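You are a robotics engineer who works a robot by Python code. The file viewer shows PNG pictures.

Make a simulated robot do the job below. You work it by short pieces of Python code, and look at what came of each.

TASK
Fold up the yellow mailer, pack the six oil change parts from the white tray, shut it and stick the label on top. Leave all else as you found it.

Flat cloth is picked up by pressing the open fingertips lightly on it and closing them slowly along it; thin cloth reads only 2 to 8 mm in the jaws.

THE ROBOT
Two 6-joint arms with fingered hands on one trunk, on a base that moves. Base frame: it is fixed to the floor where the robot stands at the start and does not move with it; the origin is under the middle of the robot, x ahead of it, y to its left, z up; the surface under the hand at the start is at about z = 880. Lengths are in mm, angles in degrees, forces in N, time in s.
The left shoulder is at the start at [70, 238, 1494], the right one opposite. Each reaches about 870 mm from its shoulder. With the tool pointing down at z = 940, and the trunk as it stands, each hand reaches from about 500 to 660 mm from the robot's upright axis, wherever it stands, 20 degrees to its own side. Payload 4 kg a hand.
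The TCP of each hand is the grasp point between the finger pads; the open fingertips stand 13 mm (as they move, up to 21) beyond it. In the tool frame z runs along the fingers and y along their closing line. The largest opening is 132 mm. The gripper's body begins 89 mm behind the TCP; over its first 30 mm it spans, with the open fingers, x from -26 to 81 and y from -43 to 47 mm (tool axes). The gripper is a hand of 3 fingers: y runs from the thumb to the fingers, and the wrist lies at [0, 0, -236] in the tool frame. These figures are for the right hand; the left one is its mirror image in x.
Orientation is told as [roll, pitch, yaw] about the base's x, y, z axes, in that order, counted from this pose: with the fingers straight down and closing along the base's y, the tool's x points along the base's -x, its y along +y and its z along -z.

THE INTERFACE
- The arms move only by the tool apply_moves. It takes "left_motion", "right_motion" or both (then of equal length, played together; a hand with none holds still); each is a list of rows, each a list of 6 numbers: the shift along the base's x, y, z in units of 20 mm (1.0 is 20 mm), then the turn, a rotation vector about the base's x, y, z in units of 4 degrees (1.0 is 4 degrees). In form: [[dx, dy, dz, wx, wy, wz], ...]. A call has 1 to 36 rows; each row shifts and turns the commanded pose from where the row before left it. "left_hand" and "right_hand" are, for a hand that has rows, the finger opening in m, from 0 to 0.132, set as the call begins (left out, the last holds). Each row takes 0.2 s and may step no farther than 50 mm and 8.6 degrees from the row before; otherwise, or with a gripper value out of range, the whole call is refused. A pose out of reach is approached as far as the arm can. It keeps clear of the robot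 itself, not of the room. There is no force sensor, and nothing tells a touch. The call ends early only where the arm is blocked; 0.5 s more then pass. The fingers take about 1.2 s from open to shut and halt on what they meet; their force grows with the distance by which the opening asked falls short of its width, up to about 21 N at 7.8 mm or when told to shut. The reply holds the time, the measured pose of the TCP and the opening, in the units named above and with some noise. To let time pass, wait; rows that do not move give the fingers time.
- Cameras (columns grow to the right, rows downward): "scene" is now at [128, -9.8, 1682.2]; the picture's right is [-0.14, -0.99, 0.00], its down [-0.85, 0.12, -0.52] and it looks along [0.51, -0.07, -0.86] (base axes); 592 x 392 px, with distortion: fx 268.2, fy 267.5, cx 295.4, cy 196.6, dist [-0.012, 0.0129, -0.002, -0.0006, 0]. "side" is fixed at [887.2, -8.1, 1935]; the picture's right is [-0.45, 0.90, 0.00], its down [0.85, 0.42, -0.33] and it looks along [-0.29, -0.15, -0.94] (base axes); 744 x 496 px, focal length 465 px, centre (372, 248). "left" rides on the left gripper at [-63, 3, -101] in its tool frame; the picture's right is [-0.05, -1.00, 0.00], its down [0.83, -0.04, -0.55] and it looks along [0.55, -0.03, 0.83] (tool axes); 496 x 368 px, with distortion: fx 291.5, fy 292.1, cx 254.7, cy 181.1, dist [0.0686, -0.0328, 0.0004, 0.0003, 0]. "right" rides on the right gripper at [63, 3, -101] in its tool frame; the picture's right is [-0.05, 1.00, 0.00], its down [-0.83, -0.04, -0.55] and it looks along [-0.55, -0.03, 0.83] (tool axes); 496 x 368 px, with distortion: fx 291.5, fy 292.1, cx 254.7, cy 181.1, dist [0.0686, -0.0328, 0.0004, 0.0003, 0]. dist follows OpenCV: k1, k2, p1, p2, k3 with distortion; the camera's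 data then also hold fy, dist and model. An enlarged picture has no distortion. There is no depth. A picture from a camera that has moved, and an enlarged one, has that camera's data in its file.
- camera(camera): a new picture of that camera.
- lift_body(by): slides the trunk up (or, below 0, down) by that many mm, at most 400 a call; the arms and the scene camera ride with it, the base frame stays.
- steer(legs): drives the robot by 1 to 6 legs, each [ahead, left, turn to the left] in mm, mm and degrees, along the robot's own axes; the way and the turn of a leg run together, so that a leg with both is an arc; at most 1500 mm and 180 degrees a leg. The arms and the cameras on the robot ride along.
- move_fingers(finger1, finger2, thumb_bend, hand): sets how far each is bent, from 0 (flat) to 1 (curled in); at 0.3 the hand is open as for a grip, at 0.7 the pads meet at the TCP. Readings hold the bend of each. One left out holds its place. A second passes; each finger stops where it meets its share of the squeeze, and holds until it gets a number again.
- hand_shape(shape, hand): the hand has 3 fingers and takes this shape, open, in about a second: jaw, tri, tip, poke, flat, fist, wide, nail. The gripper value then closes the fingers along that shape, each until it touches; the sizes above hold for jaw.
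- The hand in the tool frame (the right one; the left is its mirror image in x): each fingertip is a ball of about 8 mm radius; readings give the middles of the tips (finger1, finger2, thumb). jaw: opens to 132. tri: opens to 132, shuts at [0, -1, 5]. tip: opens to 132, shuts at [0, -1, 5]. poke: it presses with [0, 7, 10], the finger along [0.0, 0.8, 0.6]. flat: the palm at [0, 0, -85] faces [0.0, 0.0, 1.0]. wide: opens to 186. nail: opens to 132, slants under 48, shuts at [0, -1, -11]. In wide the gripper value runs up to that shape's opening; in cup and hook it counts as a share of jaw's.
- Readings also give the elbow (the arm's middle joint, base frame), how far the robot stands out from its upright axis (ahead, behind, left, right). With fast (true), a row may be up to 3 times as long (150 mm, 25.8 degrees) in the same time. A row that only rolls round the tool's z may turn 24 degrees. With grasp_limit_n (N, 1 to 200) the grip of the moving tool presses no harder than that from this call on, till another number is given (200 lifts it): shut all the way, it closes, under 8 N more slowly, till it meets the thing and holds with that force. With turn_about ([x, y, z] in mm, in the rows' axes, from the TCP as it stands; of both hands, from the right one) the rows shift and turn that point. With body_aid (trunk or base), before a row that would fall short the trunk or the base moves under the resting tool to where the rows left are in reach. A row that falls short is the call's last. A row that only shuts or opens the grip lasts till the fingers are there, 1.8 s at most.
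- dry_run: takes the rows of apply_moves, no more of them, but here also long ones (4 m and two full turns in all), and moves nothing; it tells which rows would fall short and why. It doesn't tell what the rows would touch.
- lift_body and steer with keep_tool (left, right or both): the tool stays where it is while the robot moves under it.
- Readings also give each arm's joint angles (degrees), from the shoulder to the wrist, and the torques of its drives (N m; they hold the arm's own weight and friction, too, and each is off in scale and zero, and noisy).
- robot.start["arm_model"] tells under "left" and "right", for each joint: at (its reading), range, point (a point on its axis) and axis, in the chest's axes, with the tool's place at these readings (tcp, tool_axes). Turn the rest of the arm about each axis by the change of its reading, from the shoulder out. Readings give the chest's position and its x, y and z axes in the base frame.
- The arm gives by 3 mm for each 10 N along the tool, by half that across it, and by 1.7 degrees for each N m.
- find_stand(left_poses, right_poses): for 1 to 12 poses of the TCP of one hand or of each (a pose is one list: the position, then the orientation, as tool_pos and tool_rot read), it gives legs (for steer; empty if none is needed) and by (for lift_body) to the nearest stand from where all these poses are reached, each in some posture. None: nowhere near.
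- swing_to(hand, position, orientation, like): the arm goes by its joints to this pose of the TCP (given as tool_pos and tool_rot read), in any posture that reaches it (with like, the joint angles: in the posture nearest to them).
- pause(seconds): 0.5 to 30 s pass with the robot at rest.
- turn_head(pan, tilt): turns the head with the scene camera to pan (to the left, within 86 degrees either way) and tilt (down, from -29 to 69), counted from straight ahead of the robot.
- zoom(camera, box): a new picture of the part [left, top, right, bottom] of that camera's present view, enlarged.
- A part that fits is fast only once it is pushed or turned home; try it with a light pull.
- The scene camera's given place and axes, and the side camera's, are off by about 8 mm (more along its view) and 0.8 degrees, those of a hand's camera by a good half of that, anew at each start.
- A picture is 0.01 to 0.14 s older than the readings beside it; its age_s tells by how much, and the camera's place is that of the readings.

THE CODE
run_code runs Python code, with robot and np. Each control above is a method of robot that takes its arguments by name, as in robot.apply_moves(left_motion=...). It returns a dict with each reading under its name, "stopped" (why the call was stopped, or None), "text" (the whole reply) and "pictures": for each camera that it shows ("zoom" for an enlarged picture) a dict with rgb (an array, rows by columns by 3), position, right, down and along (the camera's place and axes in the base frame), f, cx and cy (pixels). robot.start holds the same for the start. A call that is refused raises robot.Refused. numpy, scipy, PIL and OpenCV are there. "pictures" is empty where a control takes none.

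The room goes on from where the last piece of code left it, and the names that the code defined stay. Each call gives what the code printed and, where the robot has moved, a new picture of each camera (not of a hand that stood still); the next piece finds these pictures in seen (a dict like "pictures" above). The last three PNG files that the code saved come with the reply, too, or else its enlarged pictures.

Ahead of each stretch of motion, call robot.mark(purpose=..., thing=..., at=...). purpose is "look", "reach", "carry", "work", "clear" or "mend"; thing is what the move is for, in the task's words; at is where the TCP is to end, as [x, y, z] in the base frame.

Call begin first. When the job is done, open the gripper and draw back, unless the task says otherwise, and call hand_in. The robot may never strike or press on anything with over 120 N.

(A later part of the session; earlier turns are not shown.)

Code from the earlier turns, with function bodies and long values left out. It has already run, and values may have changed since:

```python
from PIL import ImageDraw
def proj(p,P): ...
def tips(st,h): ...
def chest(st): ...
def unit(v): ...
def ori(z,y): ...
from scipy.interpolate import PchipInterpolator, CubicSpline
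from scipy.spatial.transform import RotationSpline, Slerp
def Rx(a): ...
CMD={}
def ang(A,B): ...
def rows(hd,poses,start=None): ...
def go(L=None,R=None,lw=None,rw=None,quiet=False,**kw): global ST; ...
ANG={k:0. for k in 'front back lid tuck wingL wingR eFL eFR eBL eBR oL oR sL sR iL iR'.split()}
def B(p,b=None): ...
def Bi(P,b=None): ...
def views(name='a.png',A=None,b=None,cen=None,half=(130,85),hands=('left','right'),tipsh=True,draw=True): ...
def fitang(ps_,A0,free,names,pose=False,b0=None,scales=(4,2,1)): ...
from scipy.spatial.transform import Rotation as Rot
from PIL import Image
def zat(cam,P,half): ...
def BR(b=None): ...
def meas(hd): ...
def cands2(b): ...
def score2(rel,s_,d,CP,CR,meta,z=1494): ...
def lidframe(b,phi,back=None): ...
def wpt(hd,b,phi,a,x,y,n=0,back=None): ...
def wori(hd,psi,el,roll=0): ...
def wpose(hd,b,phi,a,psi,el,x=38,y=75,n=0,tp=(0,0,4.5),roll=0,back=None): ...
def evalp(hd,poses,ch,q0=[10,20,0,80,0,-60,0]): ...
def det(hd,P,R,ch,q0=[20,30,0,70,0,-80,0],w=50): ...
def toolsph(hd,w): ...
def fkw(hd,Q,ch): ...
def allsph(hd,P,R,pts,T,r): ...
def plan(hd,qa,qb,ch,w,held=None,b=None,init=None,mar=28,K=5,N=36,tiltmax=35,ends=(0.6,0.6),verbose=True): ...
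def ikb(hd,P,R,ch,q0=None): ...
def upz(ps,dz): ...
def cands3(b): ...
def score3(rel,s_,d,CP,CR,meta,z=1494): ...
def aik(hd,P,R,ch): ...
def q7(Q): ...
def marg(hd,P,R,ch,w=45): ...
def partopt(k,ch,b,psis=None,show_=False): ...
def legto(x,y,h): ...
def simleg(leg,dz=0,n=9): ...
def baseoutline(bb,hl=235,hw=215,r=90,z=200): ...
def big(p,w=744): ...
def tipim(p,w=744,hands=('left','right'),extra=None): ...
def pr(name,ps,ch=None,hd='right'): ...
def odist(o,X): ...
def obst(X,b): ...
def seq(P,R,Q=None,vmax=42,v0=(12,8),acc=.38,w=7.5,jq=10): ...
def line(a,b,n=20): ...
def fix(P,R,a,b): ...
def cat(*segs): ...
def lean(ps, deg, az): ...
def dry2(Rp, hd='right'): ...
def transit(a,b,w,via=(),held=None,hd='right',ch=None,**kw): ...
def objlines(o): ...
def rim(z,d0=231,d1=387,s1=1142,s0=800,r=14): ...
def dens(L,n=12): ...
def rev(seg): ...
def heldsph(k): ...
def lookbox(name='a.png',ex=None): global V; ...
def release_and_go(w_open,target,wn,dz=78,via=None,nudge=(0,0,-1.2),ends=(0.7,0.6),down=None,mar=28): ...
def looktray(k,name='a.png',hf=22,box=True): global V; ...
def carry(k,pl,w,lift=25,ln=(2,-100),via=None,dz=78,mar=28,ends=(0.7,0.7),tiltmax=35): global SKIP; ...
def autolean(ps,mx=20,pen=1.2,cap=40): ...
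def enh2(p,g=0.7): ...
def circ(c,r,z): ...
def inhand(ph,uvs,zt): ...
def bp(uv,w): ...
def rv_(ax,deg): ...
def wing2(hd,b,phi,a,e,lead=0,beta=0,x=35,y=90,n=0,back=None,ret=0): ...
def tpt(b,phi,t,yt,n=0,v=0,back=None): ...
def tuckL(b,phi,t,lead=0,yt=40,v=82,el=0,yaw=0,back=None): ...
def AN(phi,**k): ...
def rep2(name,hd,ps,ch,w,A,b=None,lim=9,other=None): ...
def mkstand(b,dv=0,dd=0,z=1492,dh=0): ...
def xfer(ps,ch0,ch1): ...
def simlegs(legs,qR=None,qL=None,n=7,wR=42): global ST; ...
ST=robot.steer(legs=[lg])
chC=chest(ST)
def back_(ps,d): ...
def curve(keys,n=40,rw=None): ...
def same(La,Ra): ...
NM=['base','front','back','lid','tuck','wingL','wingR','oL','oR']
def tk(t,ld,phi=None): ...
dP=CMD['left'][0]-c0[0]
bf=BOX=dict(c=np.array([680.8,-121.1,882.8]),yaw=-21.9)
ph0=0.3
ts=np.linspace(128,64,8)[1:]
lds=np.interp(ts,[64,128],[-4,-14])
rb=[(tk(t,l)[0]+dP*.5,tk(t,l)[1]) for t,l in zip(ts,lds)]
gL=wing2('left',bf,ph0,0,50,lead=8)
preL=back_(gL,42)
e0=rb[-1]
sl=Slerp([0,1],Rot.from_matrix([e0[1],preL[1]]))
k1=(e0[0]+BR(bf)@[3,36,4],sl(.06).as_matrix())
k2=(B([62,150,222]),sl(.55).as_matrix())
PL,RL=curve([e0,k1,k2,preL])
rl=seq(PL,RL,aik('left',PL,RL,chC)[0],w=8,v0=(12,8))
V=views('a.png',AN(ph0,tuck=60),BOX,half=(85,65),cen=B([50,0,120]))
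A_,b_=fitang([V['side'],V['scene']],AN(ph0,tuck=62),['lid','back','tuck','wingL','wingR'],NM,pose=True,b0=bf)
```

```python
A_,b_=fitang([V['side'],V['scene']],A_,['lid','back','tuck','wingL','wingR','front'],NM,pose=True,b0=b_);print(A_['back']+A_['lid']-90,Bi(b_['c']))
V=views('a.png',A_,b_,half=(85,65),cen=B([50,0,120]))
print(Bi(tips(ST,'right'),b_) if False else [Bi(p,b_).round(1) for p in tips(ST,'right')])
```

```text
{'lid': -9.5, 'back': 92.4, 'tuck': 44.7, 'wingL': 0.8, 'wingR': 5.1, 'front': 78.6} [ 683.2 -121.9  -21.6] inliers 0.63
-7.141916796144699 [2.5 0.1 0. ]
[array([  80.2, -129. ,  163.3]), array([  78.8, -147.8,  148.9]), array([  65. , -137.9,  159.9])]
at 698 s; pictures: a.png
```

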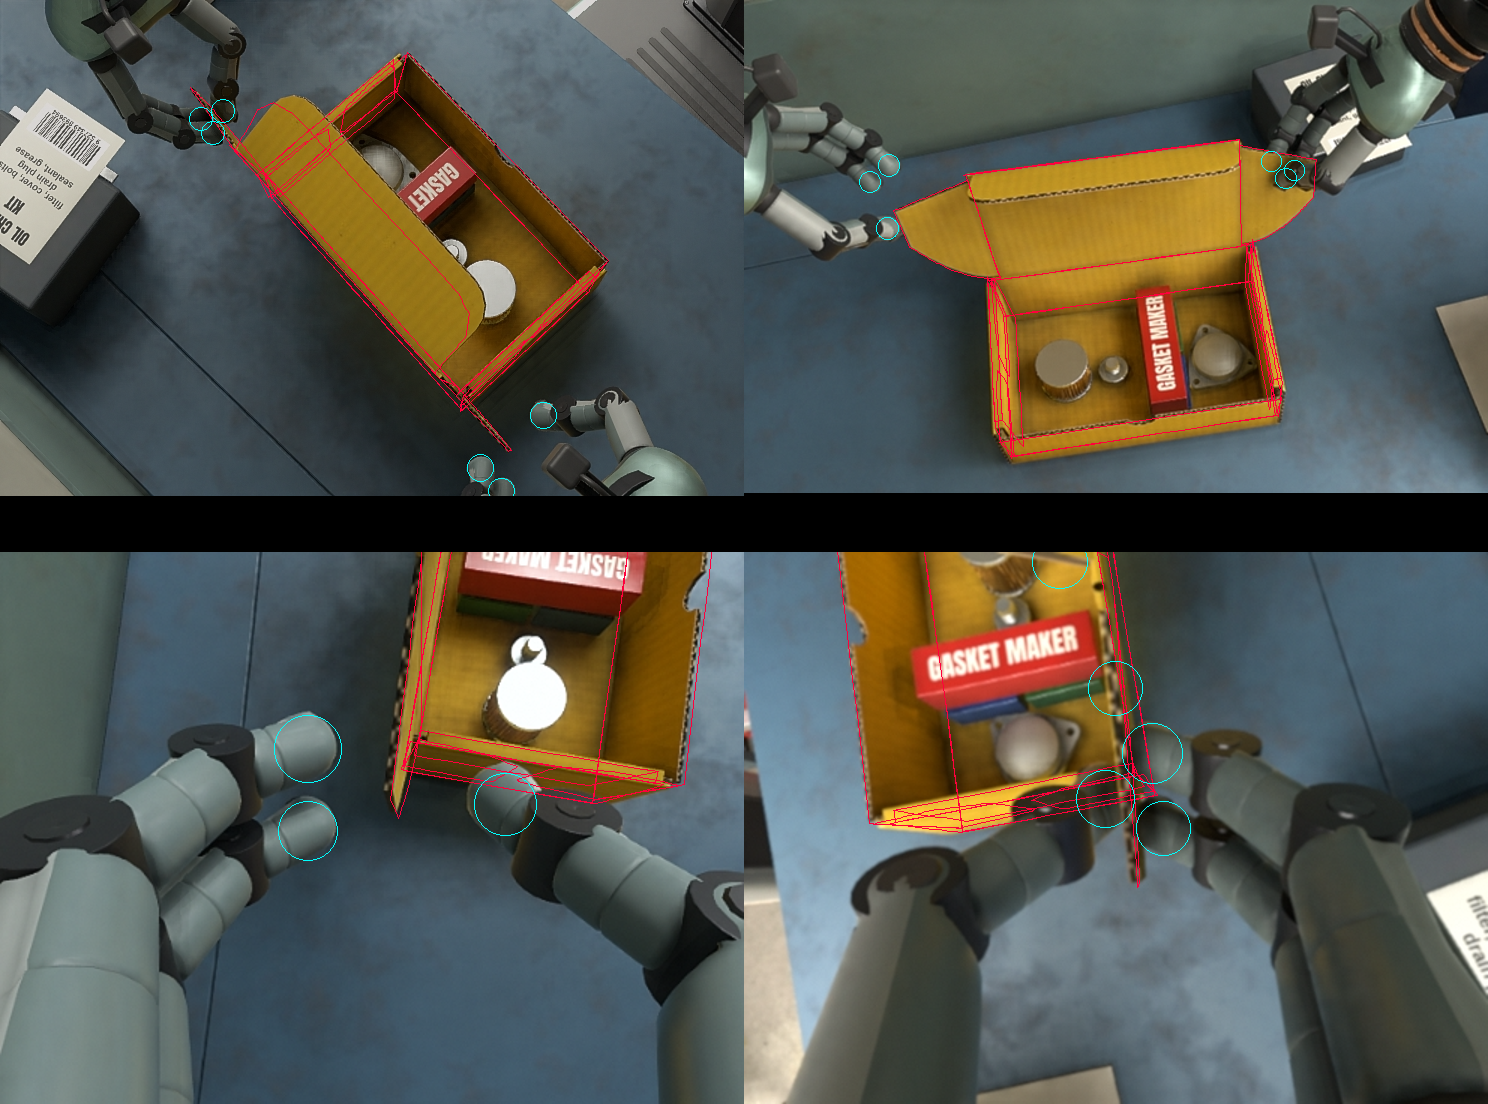

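```python
for du,bk,ph,tu in ((-4,83,-3,52),(-2,85,-2,55),(-6,82,-5,55),(0,86,-3,50)):
    A0=dict(ANG,back=bk,lid=90+ph-bk,tuck=tu,wingL=1,wingR=4)
    A_,b_=fitang([V['side'],V['scene'],V['left'],V['right']],A0,['lid','back','tuck','wingL','wingR'],NM,pose=True,b0=dict(c=B([du,0,0]),yaw=-21.6),scales=(2,1));print('  phi',A_['back']+A_['lid']-90,Bi(b_['c']))
    A_,b_=fitang([V['side'],V['scene']],A0,['lid','back','tuck','wingL','wingR'],NM,pose=True,b0=dict(c=B([du,0,0]),yaw=-21.6),scales=(2,1));print('  phi',A_['back']+A_['lid']-90,Bi(b_['c']))
```

```text
{'lid': 1.4, 'back': 82.7, 'tuck': 55.2, 'wingL': 3.2, 'wingR': 6.7} [ 676.6 -117.7  -21.9] inliers 0.35
  phi -5.846743027799661 [-5.2  1.6  0. ]
{'lid': 4.8, 'back': 80.5, 'tuck': 63.0, 'wingL': 1.9, 'wingR': 4.0} [ 674.3 -118.   -21.9] inliers 0.5
  phi -4.723334534380584 [-7.1  0.4  0. ]
{'lid': 1.3, 'back': 83.2, 'tuck': 58.1, 'wingL': 2.0, 'wingR': 5.8} [ 676.4 -118.3  -21.9] inliers 0.34
  phi -5.546510021247656 [-5.1  0.9  0. ]
{'lid': 3.8, 'back': 80.8, 'tuck': 43.0, 'wingL': 2.2, 'wingR': 7.3} [ 674.3 -118.2  -21.7] inliers 0.6
  phi -5.407222067561463 [-7.2  0.2  0. ]
{'lid': 1.6, 'back': 82.7, 'tuck': 56.1, 'wingL': 2.7, 'wingR': 6.7} [ 676.4 -118.3  -21.8] inliers 0.35
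  phi -5.627545865463489 [-5.1  0.9  0. ]
{'lid': 4.9, 'back': 80.2, 'tuck': 42.1, 'wingL': 2.1, 'wingR': 5.3} [ 674.4 -118.   -21.7] inliers 0.58
  phi -4.8995338265387005 [-7.1  0.5  0. ]
{'lid': 1.7, 'back': 82.6, 'tuck': 52.5, 'wingL': 2.9, 'wingR': 6.8} [ 676.4 -118.1  -21.8] inliers 0.36
  phi -5.688916793347502 [-5.2  1.1  0. ]
{'lid': 4.9, 'back': 80.2, 'tuck': 42.1, 'wingL': 2.1, 'wingR': 5.3} [ 674.4 -118.   -21.7] inliers 0.58
  phi -4.899533138728145 [-7.1  0.5  0. ]
at 698 s; pictures: none, as the robot has not moved
```

```python
bf=BOX=dict(c=np.array([675.3,-118.2,882.8]),yaw=-21.8);ANG.update(back=81.8,lid=2.9,tuck=52,wingL=2,wingR=5.5);ph0=-5.3
S1=zat('side',B([55,0,200]),62);S2=zat('scene',B([55,0,200]),32)
ims=[]
for p in (S1,S2):
    s=1400/p['rgb'].shape[1];I=Image.fromarray(p['rgb']).resize((1400,int(p['rgb'].shape[0]*s)),Image.BICUBIC);D=ImageDraw.Draw(I)
    for t,col in((0,(255,255,255)),(45,(255,0,0)),(55,(0,255,0)),(65,(0,200,255))):
        pts=[B(tpt(bf,ph0,t,yt,0,v)) for yt,v in (((0,-103),(0,103)) if t==0 else ((0,-98),(42,-98),(57,-91),(63,-76),(63,76),(57,91),(42,98),(0,98)))]
        D.line([tuple((proj(p,P)+.5)*s) for P in pts],fill=col)
    ims.append(I)
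ims[0].save('a.png');ims[1].save('b.png')
```

```text
at 698 s; pictures: a.png, b.png
```

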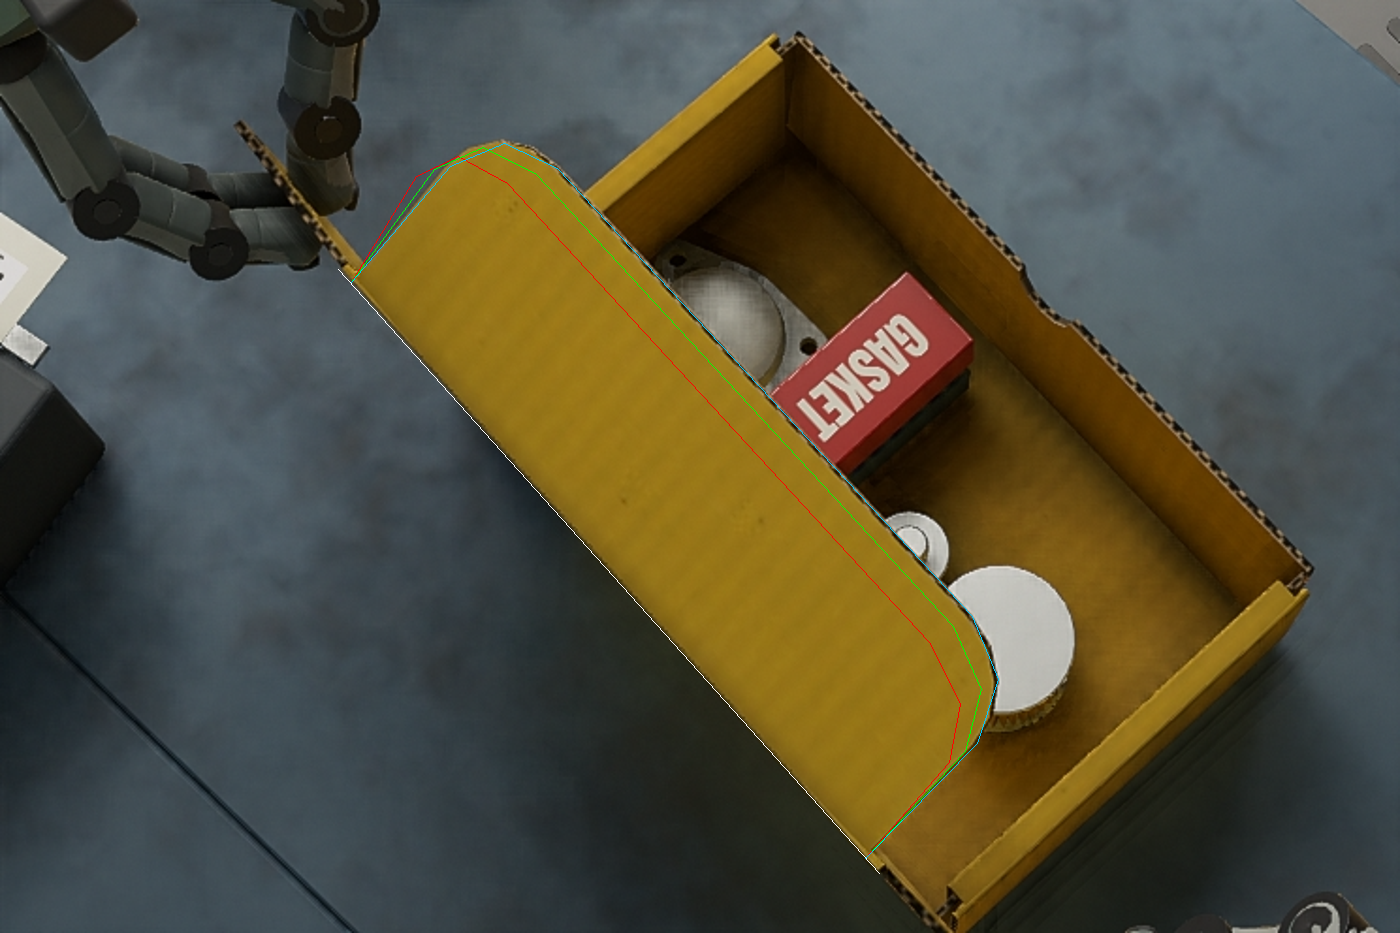

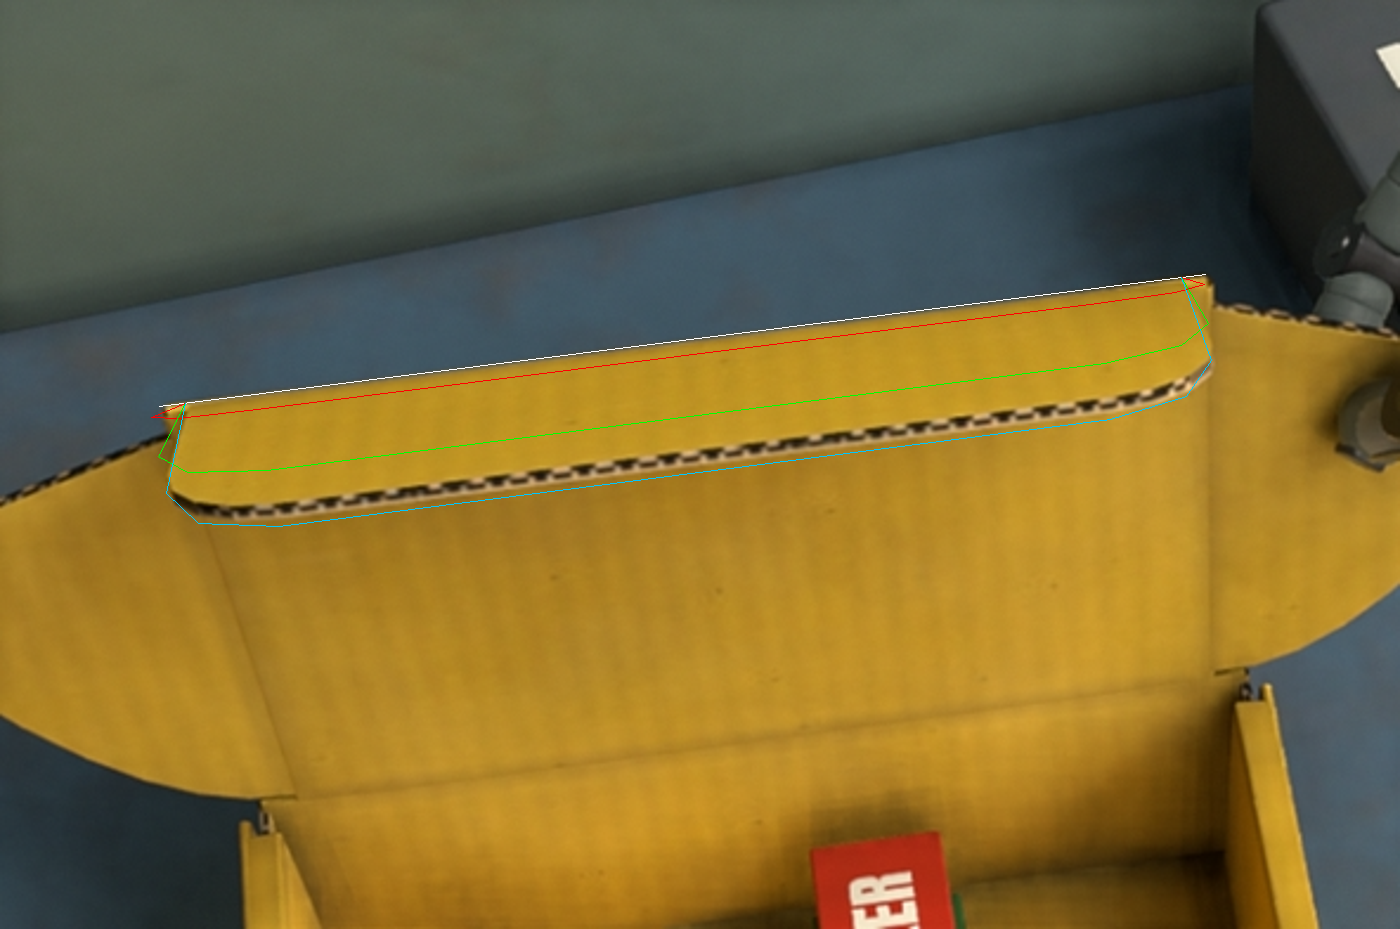

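```python
bf=BOX=dict(c=np.array([674.8,-118.1,882.8]),yaw=-21.8);ANG.update(back=81.3,lid=3.9,tuck=63,wingL=2,wingR=5);ph0=-4.8
def corner(b,phi,t,sg=45,v=-30,yt=42,yf=108,back=88,gT=0,gF=0,hd='right',w=None):
    H,ey,en=lidframe(b,phi,back);T=tpt(b,phi,t,yt,9.5+gT,v,back);m=-1 if hd=='right' else 1
    h=9.5+gF
    for _ in range(6):
        if w is not None:
            d0=T-(H-h*en+[0,v,0]);yf=d0@ey-np.sqrt(max((w+16.5)**2-(d0@en)**2,1))
        F=H+yf*ey-h*en+[0,v,0];y=unit(F-T);z0=np.array([y[2],0,-y[0]]);z=z0*np.cos(np.radians(sg))-m*np.array([0,1,0])*np.sin(np.radians(sg))
        R=ori(z,y);h=9.5+gF+12*abs(R[:,0]@en)
    op=np.linalg.norm(F-T)-16.5
    return (B((T+F)/2,b)-BR(b)@R@[0,-.4,4.5],BR(b)@R),op,yf
for sg,v in ((40,-30),(45,-30),(35,-50),(45,-15)):
    print('--',sg,v)
    for ph,t in ((50,63),(54,85),(58,102),(62,106),(67,105)):
        ps,op,yf=corner(bf,ph,t,sg,v,w=44);rep2('c%d,%d yf%.0f'%(ph,t,yf),'right',ps,chC,44,AN(ph,tuck=t,wingL=90,wingR=90,back=88))
for el,vv,ww in ((35,82,38),(45,82,40),(40,75,38)):
    R=BR(bf)@Rx(el)@ori([0,-1,0],[1,0,0]);ps=(B([0,vv,ww],bf),R)
    rep2('hold','left',ps,chC,132,AN(60,tuck=100,wingL=90,wingR=90,back=88))
```

```text
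-- 40 -30
c50,63 yf120 r [2, -13, 99, 27, -91, -3] reach179 lid:f2tip:0 tuck:thtip:-0
c54,85 yf116 r [-7, -14, 102, 29, -76, -18] reach193 lid:f2tip:1 tuck:thtip:-0
c58,102 yf107 r [-10, -14, 100, 33, -66, -27] reach184 lid:f2tip:1 tuck:thtip:-0
c62,106 yf104 r [-11, -13, 98, 36, -61, -32] reach178 lid:f2tip:1 tuck:thtip:-0
c67,105 yf104 r [-14, -13, 97, 41, -56, -40] reach172 front:thtip:2 lid:f2tip:1 tuck:thtip:-0
-- 45 -30
c50,63 yf120 r [2, -10, 97, 35, -89, -4] reach172 lid:f2tip:0 tuck:thtip:-0
c54,85 yf116 r [-6, -10, 99, 38, -75, -20] reach182 lid:f2tip:1 tuck:thtip:-0
c58,102 yf107 r [-8, -10, 97, 42, -67, -29] reach172 lid:f2tip:1 tuck:thtip:-0
c62,106 yf104 r [-10, -10, 95, 45, -62, -35] reach166 lid:f2tip:1 tuck:thtip:-0
c67,105 yf105 r [-12, -9, 94, 50, -57, -44] reach160 front:th:2 lid:f2tip:1 tuck:thtip:-0
-- 35 -50
c50,63 yf119 r [2, -13, 101, 22, -94, -2] reach187 lid:f2tip:0 tuck:thtip:-0
c54,85 yf115 r [-8, -14, 105, 24, -77, -15] reach204 lid:f2tip:1 tuck:thtip:-0
c58,102 yf106 r [-11, -14, 103, 28, -67, -23] reach196 lid:f2tip:1 tuck:thtip:-0
c62,106 yf103 r [-13, -13, 102, 31, -61, -28] reach191 lid:f2tip:1 tuck:thtip:-0
c67,105 yf104 r [-15, -13, 100, 35, -55, -36] reach185 front:thtip:2 lid:f2tip:1 tuck:thtip:-0
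-- 45 -15
c50,63 yf120 r [2, -13, 96, 33, -89, -4] reach170 lid:f2tip:0 tuck:thtip:-0
c54,85 yf116 r [-6, -13, 99, 35, -75, -20] reach180 lid:f2tip:1 tuck:thtip:-0
c58,102 yf107 r [-8, -13, 96, 40, -66, -30] reach171 lid:f2tip:1 tuck:thtip:-0
c62,106 yf104 r [-10, -12, 95, 43, -62, -36] reach164 lid:f2tip:1 tuck:thtip:-0
c67,105 yf105 r [-12, -12, 93, 48, -57, -44] reach158 front:th:2 lid:f2tip:1 tuck:thtip:-0
hold l [24, 6, 42, 62, -79, -22] reach23 front:th:-10 back:f2:-10 lid:f1:-7 wingL:f1:-8 oL:f2:-10 sL:f1:-9 iL:th:-10 table:f2tip:21
hold l [19, 3, 56, 49, -80, -12] reach48 front:th:-10 back:f2:-10 lid:f1:-9 wingL:f1:-7 oL:f2:-9 sL:th:-9 iL:th:-10 table:f2tip:23
hold l [21, 4, 49, 55, -79, -16] reach36 front:th:-10 back:f2:-10 lid:f1:-10 wingL:f1:-10 oL:f2:-9 sL:th:-10 iL:f2:-9 table:f2tip:21
at 698 s; pictures: none, as the robot has not moved
```

```python
print(ST['left_bend'],ST['right_bend'])
gL=wing2('left',bf,ph0,2,50,lead=6)
cR=wing2('right',bf,ph0,5,50,lead=3);print(BR(bf).T@(CMD['right'][0]-cR[0]),ang(cR[1],CMD['right'][1]),BR(bf).T@(meas('right')[0]-cR[0]))
KEY=np.array([ # a,phi,e,lead,beta,back
 (4,-4.8,50,4.5,0,81.3),(8,-4.8,50,14,0,81.3),(14,-4.5,50,16,0,81.3),(25,-4,50,13,0,81.3),(40,-3,50,7,2,81.3),(65,-1,50,0,12,81.5),(85,1,50,0,26,82),(100,5,50,0,36,83),(101,14,50,0,36,85),(100,26,51,0,35,87),(99,38,55,0,34,88),(96,47,58,0,33,88),(91,50,59,0,30,88)])
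def wk(hd,k,b=None): return wing2(hd,b or bf,k[1],k[0],k[2],lead=k[3],beta=k[4],back=k[5])
for k in KEY:
    for hd in('left','right'):rep2('%d,%d'%(k[0],k[1]),hd,wk(hd,k),chC,3,AN(k[1],tuck=63,wingL=k[0],wingR=k[0],back=k[5]),lim=12)
```

```text
[0.6, 0.6, 0.59] [0.71, 0.71, 0.69]
[-0.5  0.4 -0.2] 2.7115171171203163 [ 1.6 -0.1 -0.4]
4,-4 l [31, 9, 62, 47, -93, 9] reach63 wingL:f2tip:-0
4,-4 r [33, 4, 60, 43, -92, 9] reach58 wingR:f2tip:-0 sign:fore:36
8,-4 l [23, 8, 75, 45, -87, 24] reach98 wingL:f2tip:-2
8,-4 r [24, 3, 73, 40, -87, 23] reach93 wingR:f2tip:-2 sign:fore:33
14,-4 l [18, 8, 83, 42, -84, 33] reach121 wingL:f2tip:-3
14,-4 r [20, 2, 81, 36, -84, 31] reach116 wingR:f2tip:-3 sign:neck:32
25,-4 l [13, 6, 90, 37, -80, 41] reach145 wingL:f2tip:-2
25,-4 r [15, 0, 88, 31, -81, 39] reach139 wingR:f2tip:-2 sign:neck:29
40,-3 l [9, 4, 95, 32, -78, 49] reach166 wingL:f2tip:-1
40,-3 r [10, -2, 94, 26, -79, 47] reach160 wingR:f2tip:-1 sign:neck:35
65,-1 l [4, 1, 100, 29, -73, 61] reach185 wingL:thtip:0
65,-1 r [5, -5, 98, 24, -75, 58] reach178 wingR:thtip:0
85,1 l [-1, 1, 102, 32, -65, 72] reach193 wingL:thtip:-1
85,1 r [0, -6, 101, 27, -66, 69] reach186 wingR:thtip:-1
100,5 l [-8, -1, 103, 36, -52, 74] reach197 wingL:thtip:-2
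100,5 r [-7, -8, 102, 32, -54, 70] reach191 wingR:thtip:-2
101,14 l [-14, -2, 103, 46, -40, 60] reach194 wingL:thtip:-2
101,14 r [-13, -8, 101, 42, -42, 56] reach188 wingR:thtip:-2
100,26 l [-18, -2, 97, 71, -29, 28] reach173 wingL:thtip:-2
100,26 r [-17, -7, 96, 67, -31, 26] reach168 wingR:thtip:-2
99,38 l [-19, -2, 89, 102, -28, -7] reach145 tuck:th:9 wingL:thtip:-2
99,38 r [-18, -6, 88, 96, -30, -6] reach140 tuck:th:9 wingR:thtip:-2
96,47 l [-18, -1, 82, 119, -33, -28] reach119 tuck:th:6 wingL:thtip:-2 sL:f2tip:11 iL:f2tip:11
96,47 r [-16, -5, 81, 113, -34, -27] reach116 tuck:th:6 wingR:thtip:-2 sR:f2tip:12 iR:f2tip:12
91,50 l [-18, 0, 81, 119, -33, -33] reach118 tuck:th:7 wingL:thtip:-1 oL:f2tip:8 sL:f2tip:7 iL:f2tip:7
91,50 r [-17, -4, 80, 113, -34, -32] reach114 tuck:th:7 wingR:thtip:-1 oR:f2tip:8 sR:f2tip:8 iR:f2tip:8
at 698 s; pictures: none, as the robot has not moved
```

```python
gL1=(gL[0]+BR(bf)@[-0.5,-0.5,0],gL[1])
rl=seq(*line(CMD['left'],gL1),v0=(10,6))
robot.mark(purpose='reach',thing='left wing of the mailer lid',at=gL1[0].round().tolist())
go(L=rl,quiet=True);go(L=[gL1],lw=0)
print([Bi(p).round(1) for p in tips(ST,'left')],[Bi(p).round(1) for p in tips(ST,'right')],wpt('left',bf,ph0,2,35,90))
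V=views('a.png',ANG,BOX,half=(85,65),cen=B([50,0,120]))
```

```text
t 701.2 stopped None base [204.9, 59.7, -22.7] chest z 1493.5
left [ 808.3  -19.1 1042.4] err [ 4.1 -0.4 -1.2] [0.1 0.1 0.1] w 0.0 q [ 30.6   8.6  62.9  47.  -93.3   9.4] 
    tq [13.36, 2.82, 6.46, 0.61, 0.23, 0.02] tips [[-11.7, 4.0, 5.4], [12.1, 7.7, 5.1], [0.8, -8.6, 2.7]]
[array([ 93.2, 129.7, 162.5]), array([ 92.9, 148.5, 147.4]), array([ 78.6, 139.2, 157.7])] [array([  89.7, -129.1,  163.3]), array([  88.3, -147.9,  148.9]), array([  74.6, -138. ,  159.9])] [ 83.8 138.  157.3]
at 701 s; pictures: scene, left, side, a.png
```

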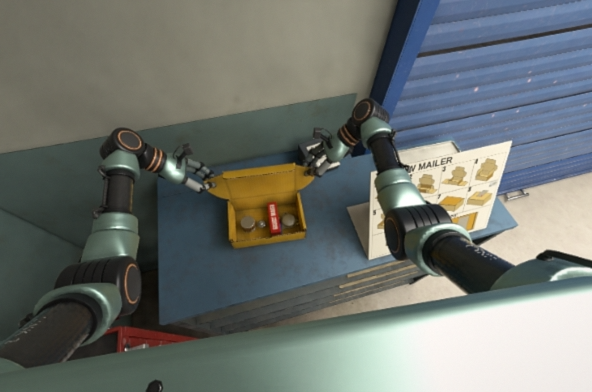

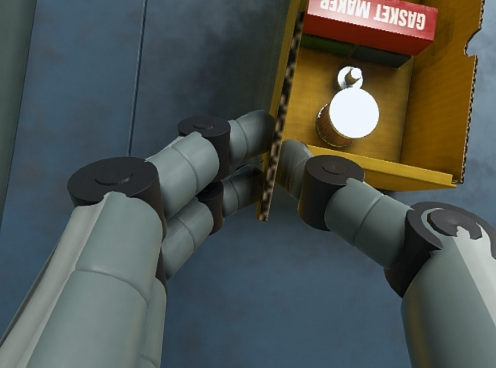

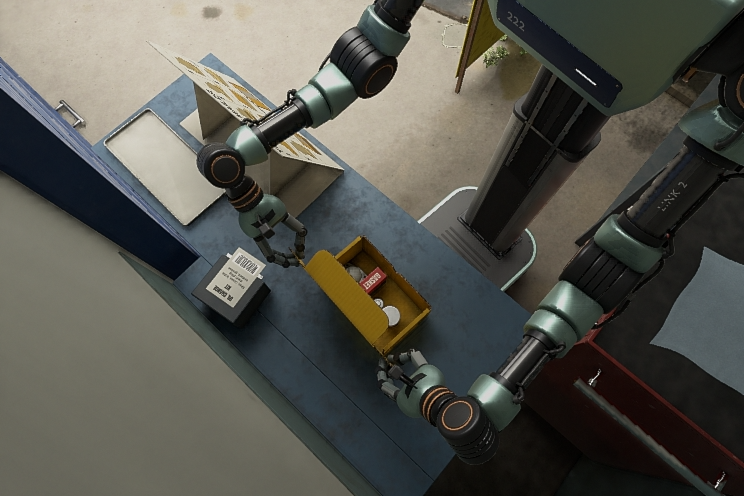

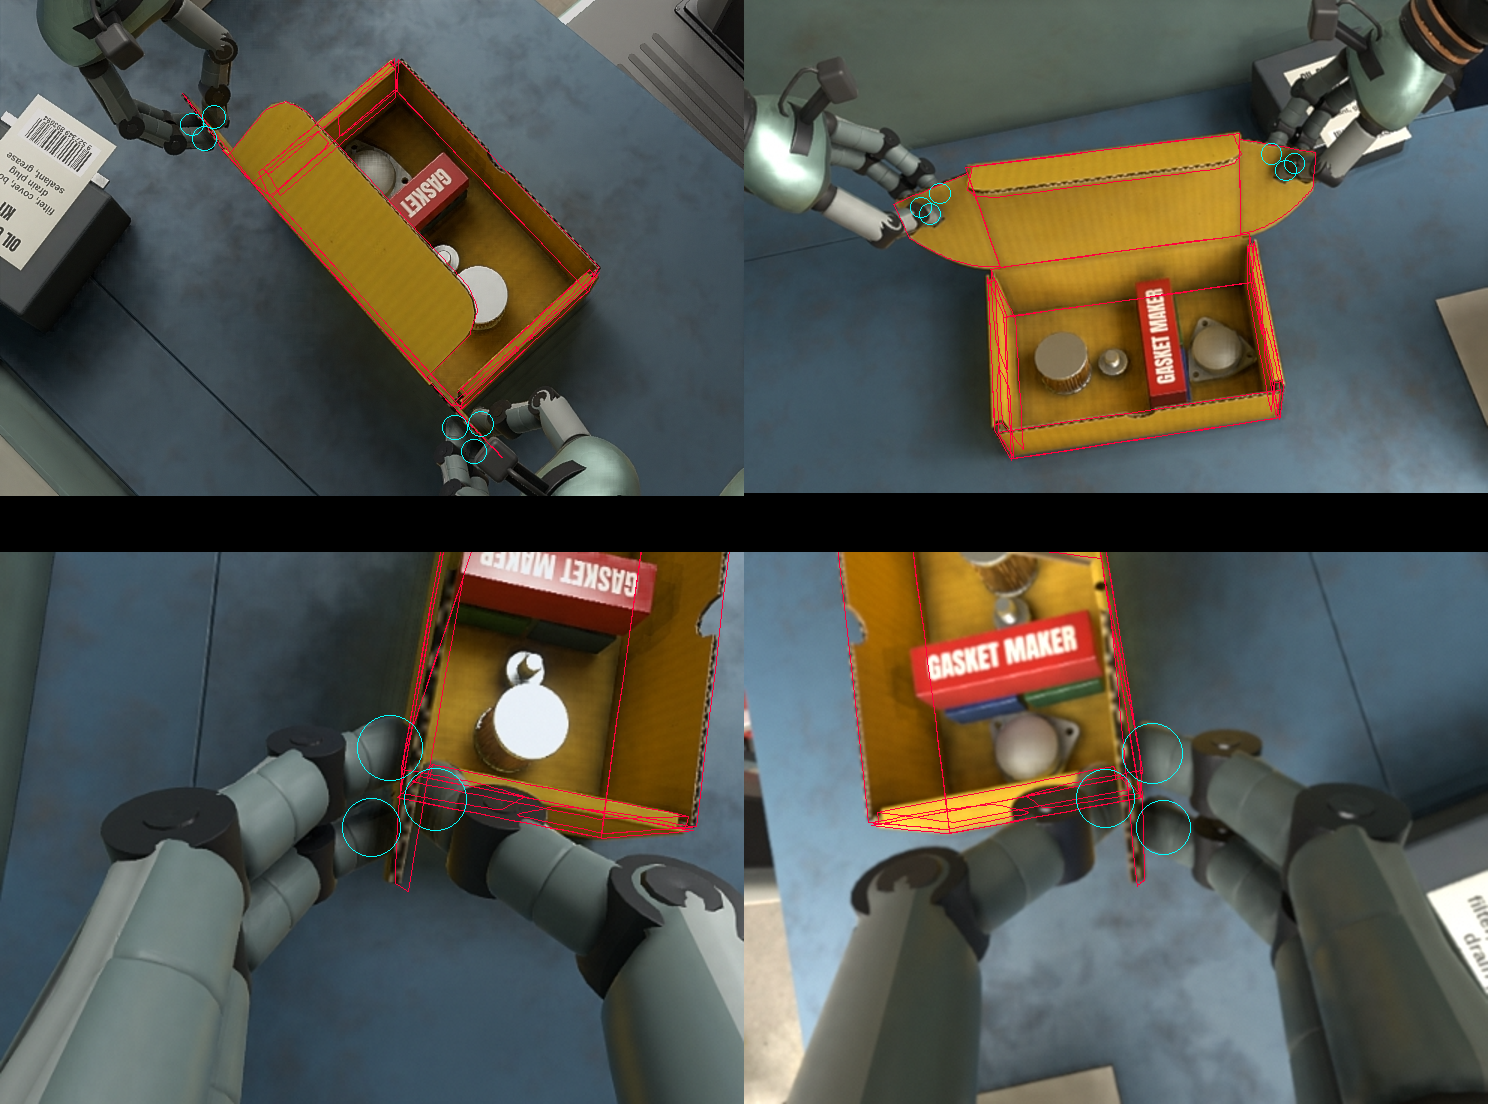

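```python
KEY=np.array([ # a,phi,e,lead,beta,back
 (4,-4.8,50,4.5,0,81.3),(8,-4.8,50,14,0,81.3),(14,-4.5,50,16,0,81.3),(25,-4,50,13,0,81.3),(40,-3,50,7,2,81.3),(55,-2,49,2,8,81.4),(70,-1,48,0,17,81.5),(85,1,47,0,28,82),(100,5,47,0,38,83),(101,14,47,0,38,85),(100,26,50,0,37,87),(99,38,54,0,35,88),(96,47,58,0,33,88),(91,50,59,0,30,88)])
kf=PchipInterpolator(np.arange(len(KEY)),KEY)
def wrows(ss,off={'left':(0,0,0),'right':(0,0,0)},b=None):
    o={}
    for hd in('left','right'):
        o[hd]=[(lambda ps:(ps[0]+BR(bf)@np.array(off[hd],float),ps[1]))(wk(hd,kf(s),b)) for s in ss]
        print(hd,[round(float(ang(a_[1],b2[1])),1) for a_,b2 in zip([CMD[hd]]+o[hd],o[hd])])
    return o
OFF={'left':(-1.5,-.8,0.3),'right':(-.5,.6,0)}
o=wrows([.45,.9,1.5,2.1,2.65,3.2,3.7,4.2,4.7],OFF)
robot.mark(purpose='work',thing='wings of the mailer lid',at=o['right'][-1][0].round().tolist())
go(L=o['left'],R=o['right'])
k=kf(4.7);A1=AN(k[1],tuck=63,wingL=k[0],wingR=k[0],back=k[5]);print(k)
V=views('a.png',A1,BOX,half=(85,65),cen=B([50,0,120]))
A_,b_=fitang([V['side'],V['scene']],A1,['lid','back','wingL','wingR'],NM,pose=True,b0=bf);print(A_['back']+A_['lid']-90,Bi(b_['c']))
```

```text
left [7.6, 5.6, 4.9, 4.7, 4.3, 4.6, 3.8, 3.7, 3.6]
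right [9.0, 5.6, 4.9, 4.7, 4.3, 4.6, 3.8, 3.7, 3.6]
Traceback (most recent call last):
  File "code469", line 13, in <module>
    go(L=o['left'],R=o['right'])
    ~~^^^^^^^^^^^^^^^^^^^^^^^^^^
  File "code17", line 55, in go
    ST=robot.apply_moves(**k)
Refused: row 1 steps farther than a row can; nothing moved
at 701 s; pictures: scene, side
```

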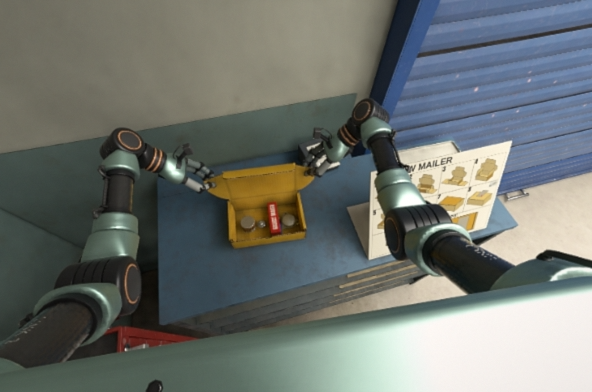

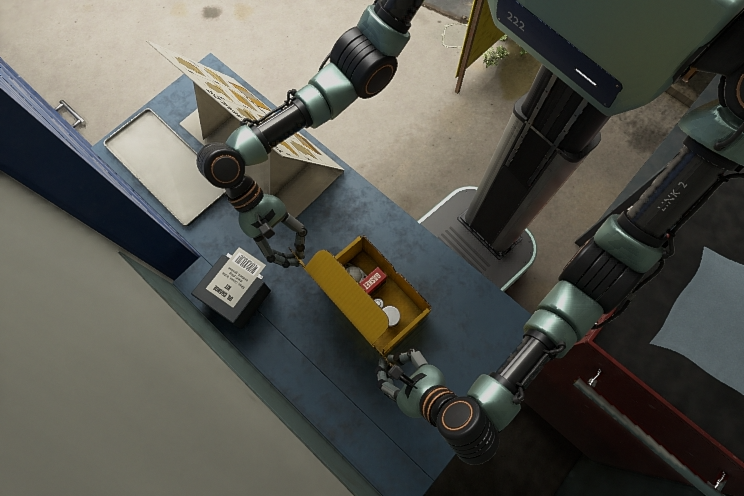

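```python
o=wrows([.25,.7,1.3,2.0,2.65,3.25,3.8,4.3,4.8],OFF)
go(L=o['left'],R=o['right'])
k=kf(4.8);A1=AN(k[1],tuck=63,wingL=k[0],wingR=k[0],back=k[5]);print(k)
V=views('a.png',A1,BOX,half=(85,65),cen=B([50,0,120]))
A_,b_=fitang([V['side'],V['scene']],A1,['lid','back','wingL','wingR'],NM,pose=True,b0=bf);print(A_['back']+A_['lid']-90,Bi(b_['c']))
```

```text
left [4.5, 6.4, 5.5, 5.6, 5.1, 5.0, 4.2, 3.7, 3.7]
right [6.1, 6.4, 5.5, 5.6, 5.1, 5.0, 4.2, 3.7, 3.7]
t 703.4 stopped None base [204.9, 59.7, -22.7] chest z 1492.3
left [ 770.7  -16.4 1045.8] err [2.9 3.4 0.7] [0.5 0.1 0.1] w 0.6 q [  5.6   3.3  99.2  30.9 -76.5  54.8] 
    tq [9.09, -1.47, 7.25, 1.65, 0.65, 0.09] tips [[-11.7, 4.0, 5.4], [12.0, 8.0, 4.4], [-0.3, -8.4, 2.9]]
right [ 675.  -256.1 1045.7] err [-0.2 -2.1  0.9] [-0.1  0.3 -0.1] w 1.0 q [  7.2  -2.9  97.3  26.1 -77.6  52.1] 
    tq [11.68, -3.66, 6.46, 1.25, 0.06, 0.11] tips [[11.6, 5.9, 5.4], [-11.8, 7.2, 4.3], [0.2, -8.9, 2.5]]
[52.  -2.2 49.2  2.7  6.6 81.4]
{'lid': -0.3, 'back': 83.8, 'wingL': 43.0, 'wingR': 51.0} [ 667.6 -118.1  -20.9] inliers 0.42
-6.447726805582036 [-6.7 -2.6  0. ]
at 703 s; pictures: scene, right, left, side, a.png
```

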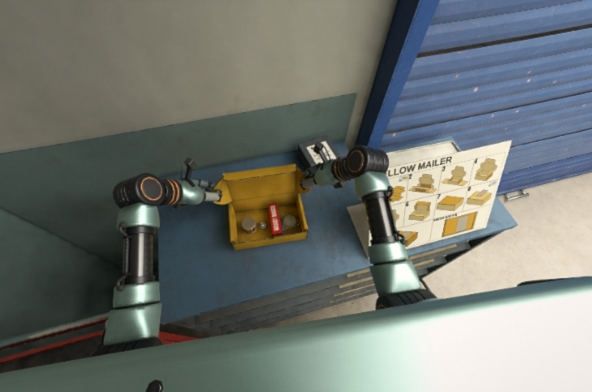

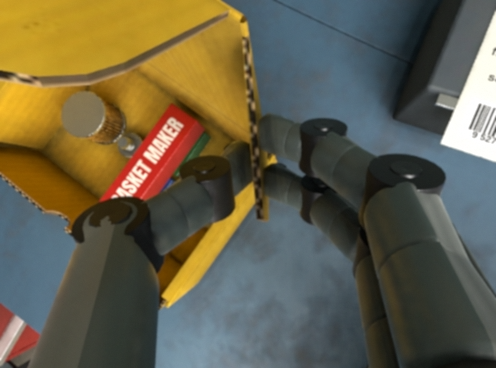

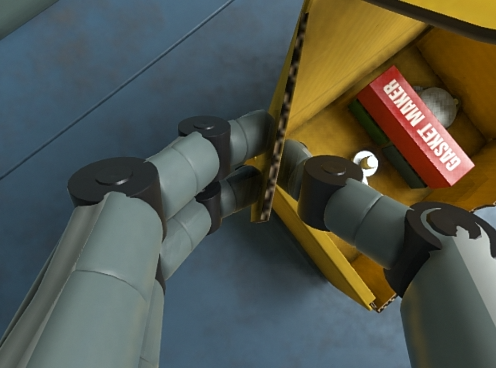

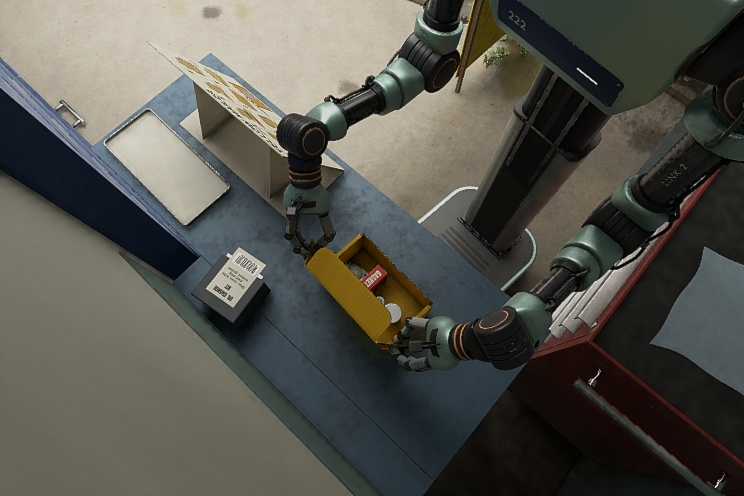

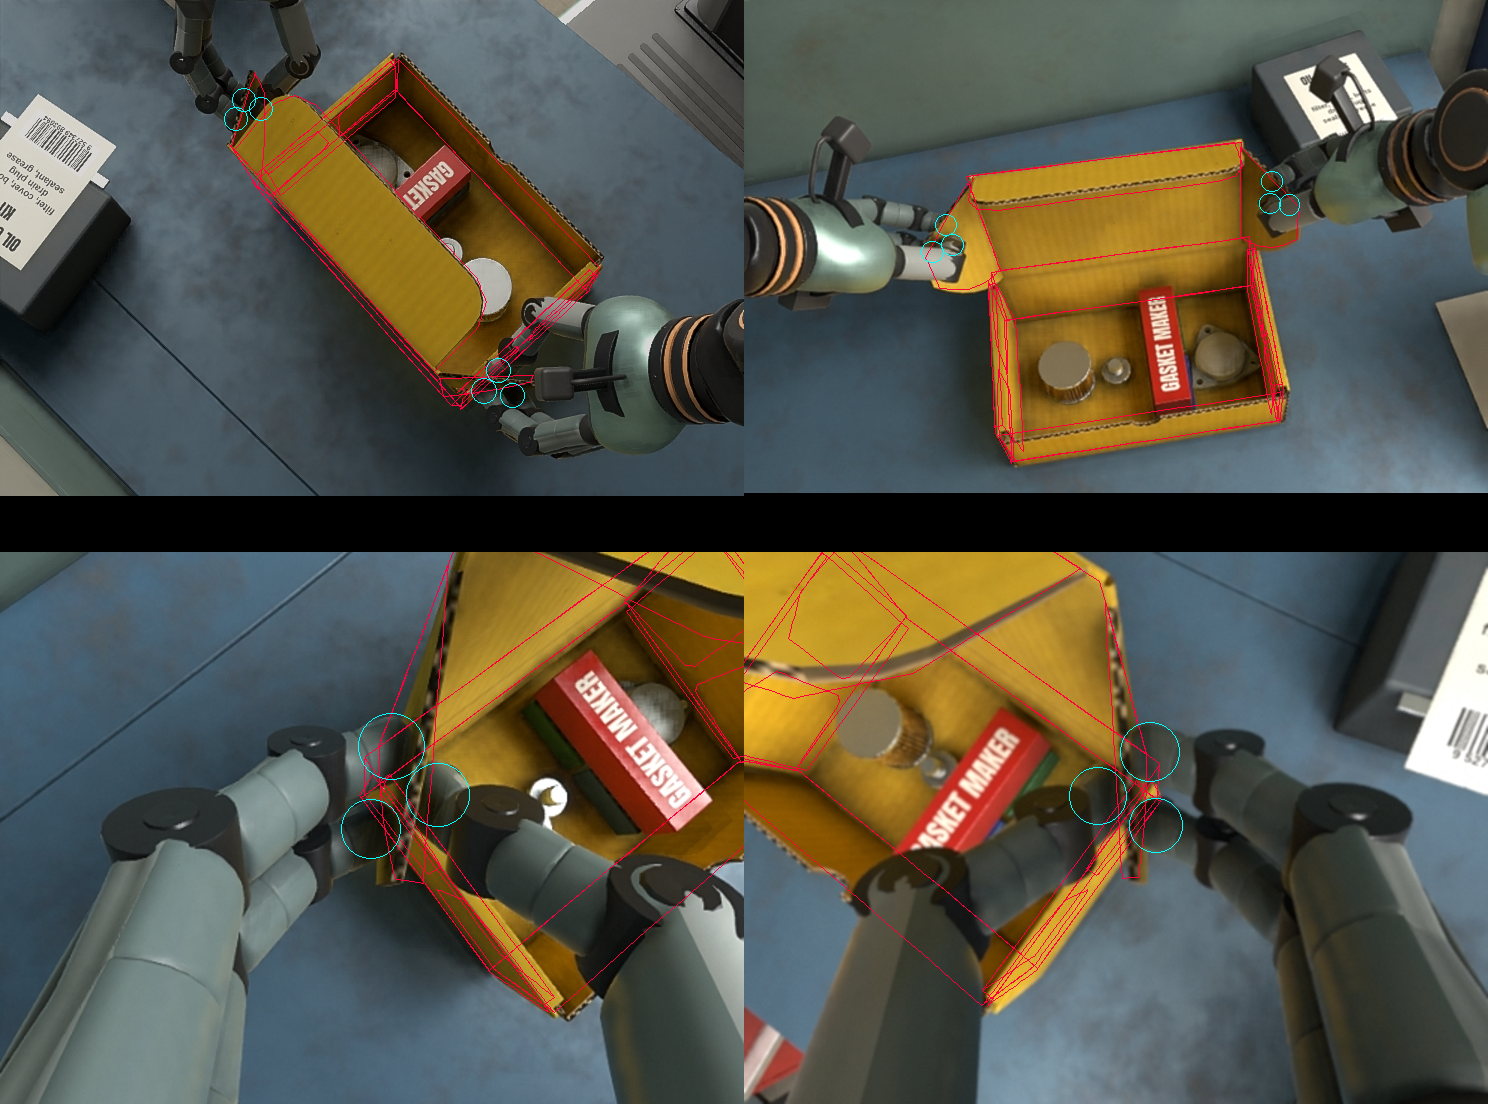

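```python
ss=[5.2,5.7,6.2,6.7,7.15,7.6,8.0]
OFF2={'left':(-2.5,-4.0,0),'right':(-2.0,1.5,0)}
o={hd:[(lambda ps,f:(ps[0]+BR(bf)@((1-f)*np.array(OFF[hd])+f*np.array(OFF2[hd])),ps[1]))(wk(hd,kf(s)),min(1,(i+1)/4)) for i,s in enumerate(ss)] for hd in('left','right')}
for hd in o: print([round(float(ang(a_[1],b2[1])),1) for a_,b2 in zip([CMD[hd]]+o[hd],o[hd])])
print(aik('right',*o['right'][-1],chest(ST))[0])
r=robot.dry_run(left_motion=rows('left',o['left']),right_motion=rows('right',o['right']));print(r['text'][:300])
```

```text
[3.5, 4.7, 5.4, 5.6, 5.2, 6.4, 3.7]
[3.5, 4.7, 5.4, 5.6, 5.2, 6.4, 3.7]
[[ -7.9  -6.7 101.2  37.6 -50.7  65.2]]
every row is in reach
left fingertips at the last pose, as now bent (base frame): [[751.0, -41.0, 1043.0], [736.0, -36.0, 1024.0], [735.0, -46.0, 1040.0]]
right fingertips at the last pose, as now bent (base frame): [[678.0, -229.0, 1043.0], [664.0, -221.0, 1025.0], [669.0, -212.0, 1041.0]]
at 703 s; pictures: scene, side
```

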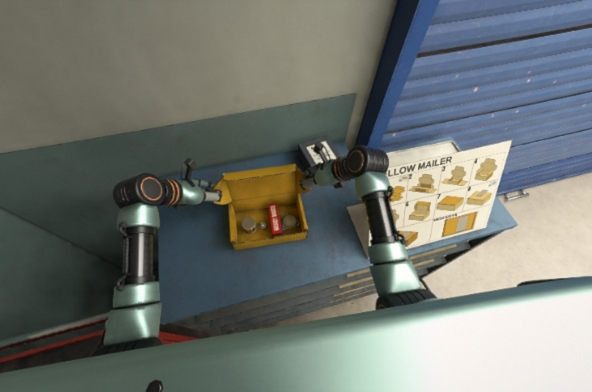

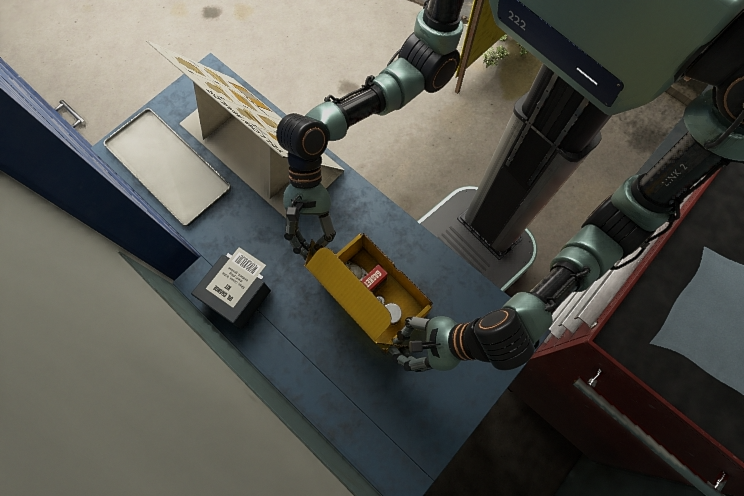

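```python
robot.mark(purpose='work',thing='wings of the mailer lid',at=o['right'][-1][0].round().tolist())
go(L=o['left'],R=o['right'])
k=kf(8);A1=AN(k[1],tuck=63,wingL=k[0],wingR=k[0],back=k[5]);print(k)
V=views('a.png',A1,b_,half=(85,65),cen=B([50,0,120]))
A_,b_=fitang([V['side'],V['scene']],A1,['lid','back','wingL','wingR'],NM,pose=True,b0=b_);print(A_['back']+A_['lid']-90,Bi(b_['c']))
V=views('a.png',A_,b_,half=(70,50),cen=B([30,0,120]))
print([Bi(p,b_).round(1) for p in tips(ST,'left')],[Bi(p,b_).round(1) for p in tips(ST,'right')])
```

```text
t 705.3 stopped None base [204.9, 59.7, -22.7] chest z 1493.8
left [ 738.4  -33.7 1038.7] err [ 2.5  6.3 -0.9] [ 1.5 -0.4  1.2] w 0.1 q [ -9.9  -1.3 104.2  37.8 -48.9  70.3] 
    tq [4.39, -5.21, 6.52, 2.78, -0.79, 0.34] tips [[-12.1, 6.0, 6.0], [12.3, 8.0, 3.5], [0.3, -10.8, 4.5]]
right [ 661.7 -227.  1040.7] err [-3.  -7.7  1.1] [-1.8  1.  -0.9] w 0.6 q [ -8.4  -6.9 103.   34.3 -51.4  66.8] 
    tq [6.49, -9.27, 6.27, 2.41, -1.23, 0.52] tips [[12.1, 7.5, 5.1], [-12.0, 8.4, 4.5], [0.6, -11.3, 4.2]]
[100.   5.  47.   0.  38.  83.]
{'lid': 17.2, 'back': 80.3, 'wingL': 103.5, 'wingR': 77.9} [ 671.1 -118.3  -22.1] inliers 0.31
7.55611294828158 [-3.4 -1.6  0. ]
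[array([ 44.4, 107.5, 159.3]), array([ 27.2, 107.5, 141.7]), array([ 30.3,  92.1, 157.6])] [array([  46. , -109.5,  161.2]), array([  29.9, -108. ,  143.2]), array([ 32. , -92.5, 160.5])]
at 705 s; pictures: scene, right, left, side, a.png
```

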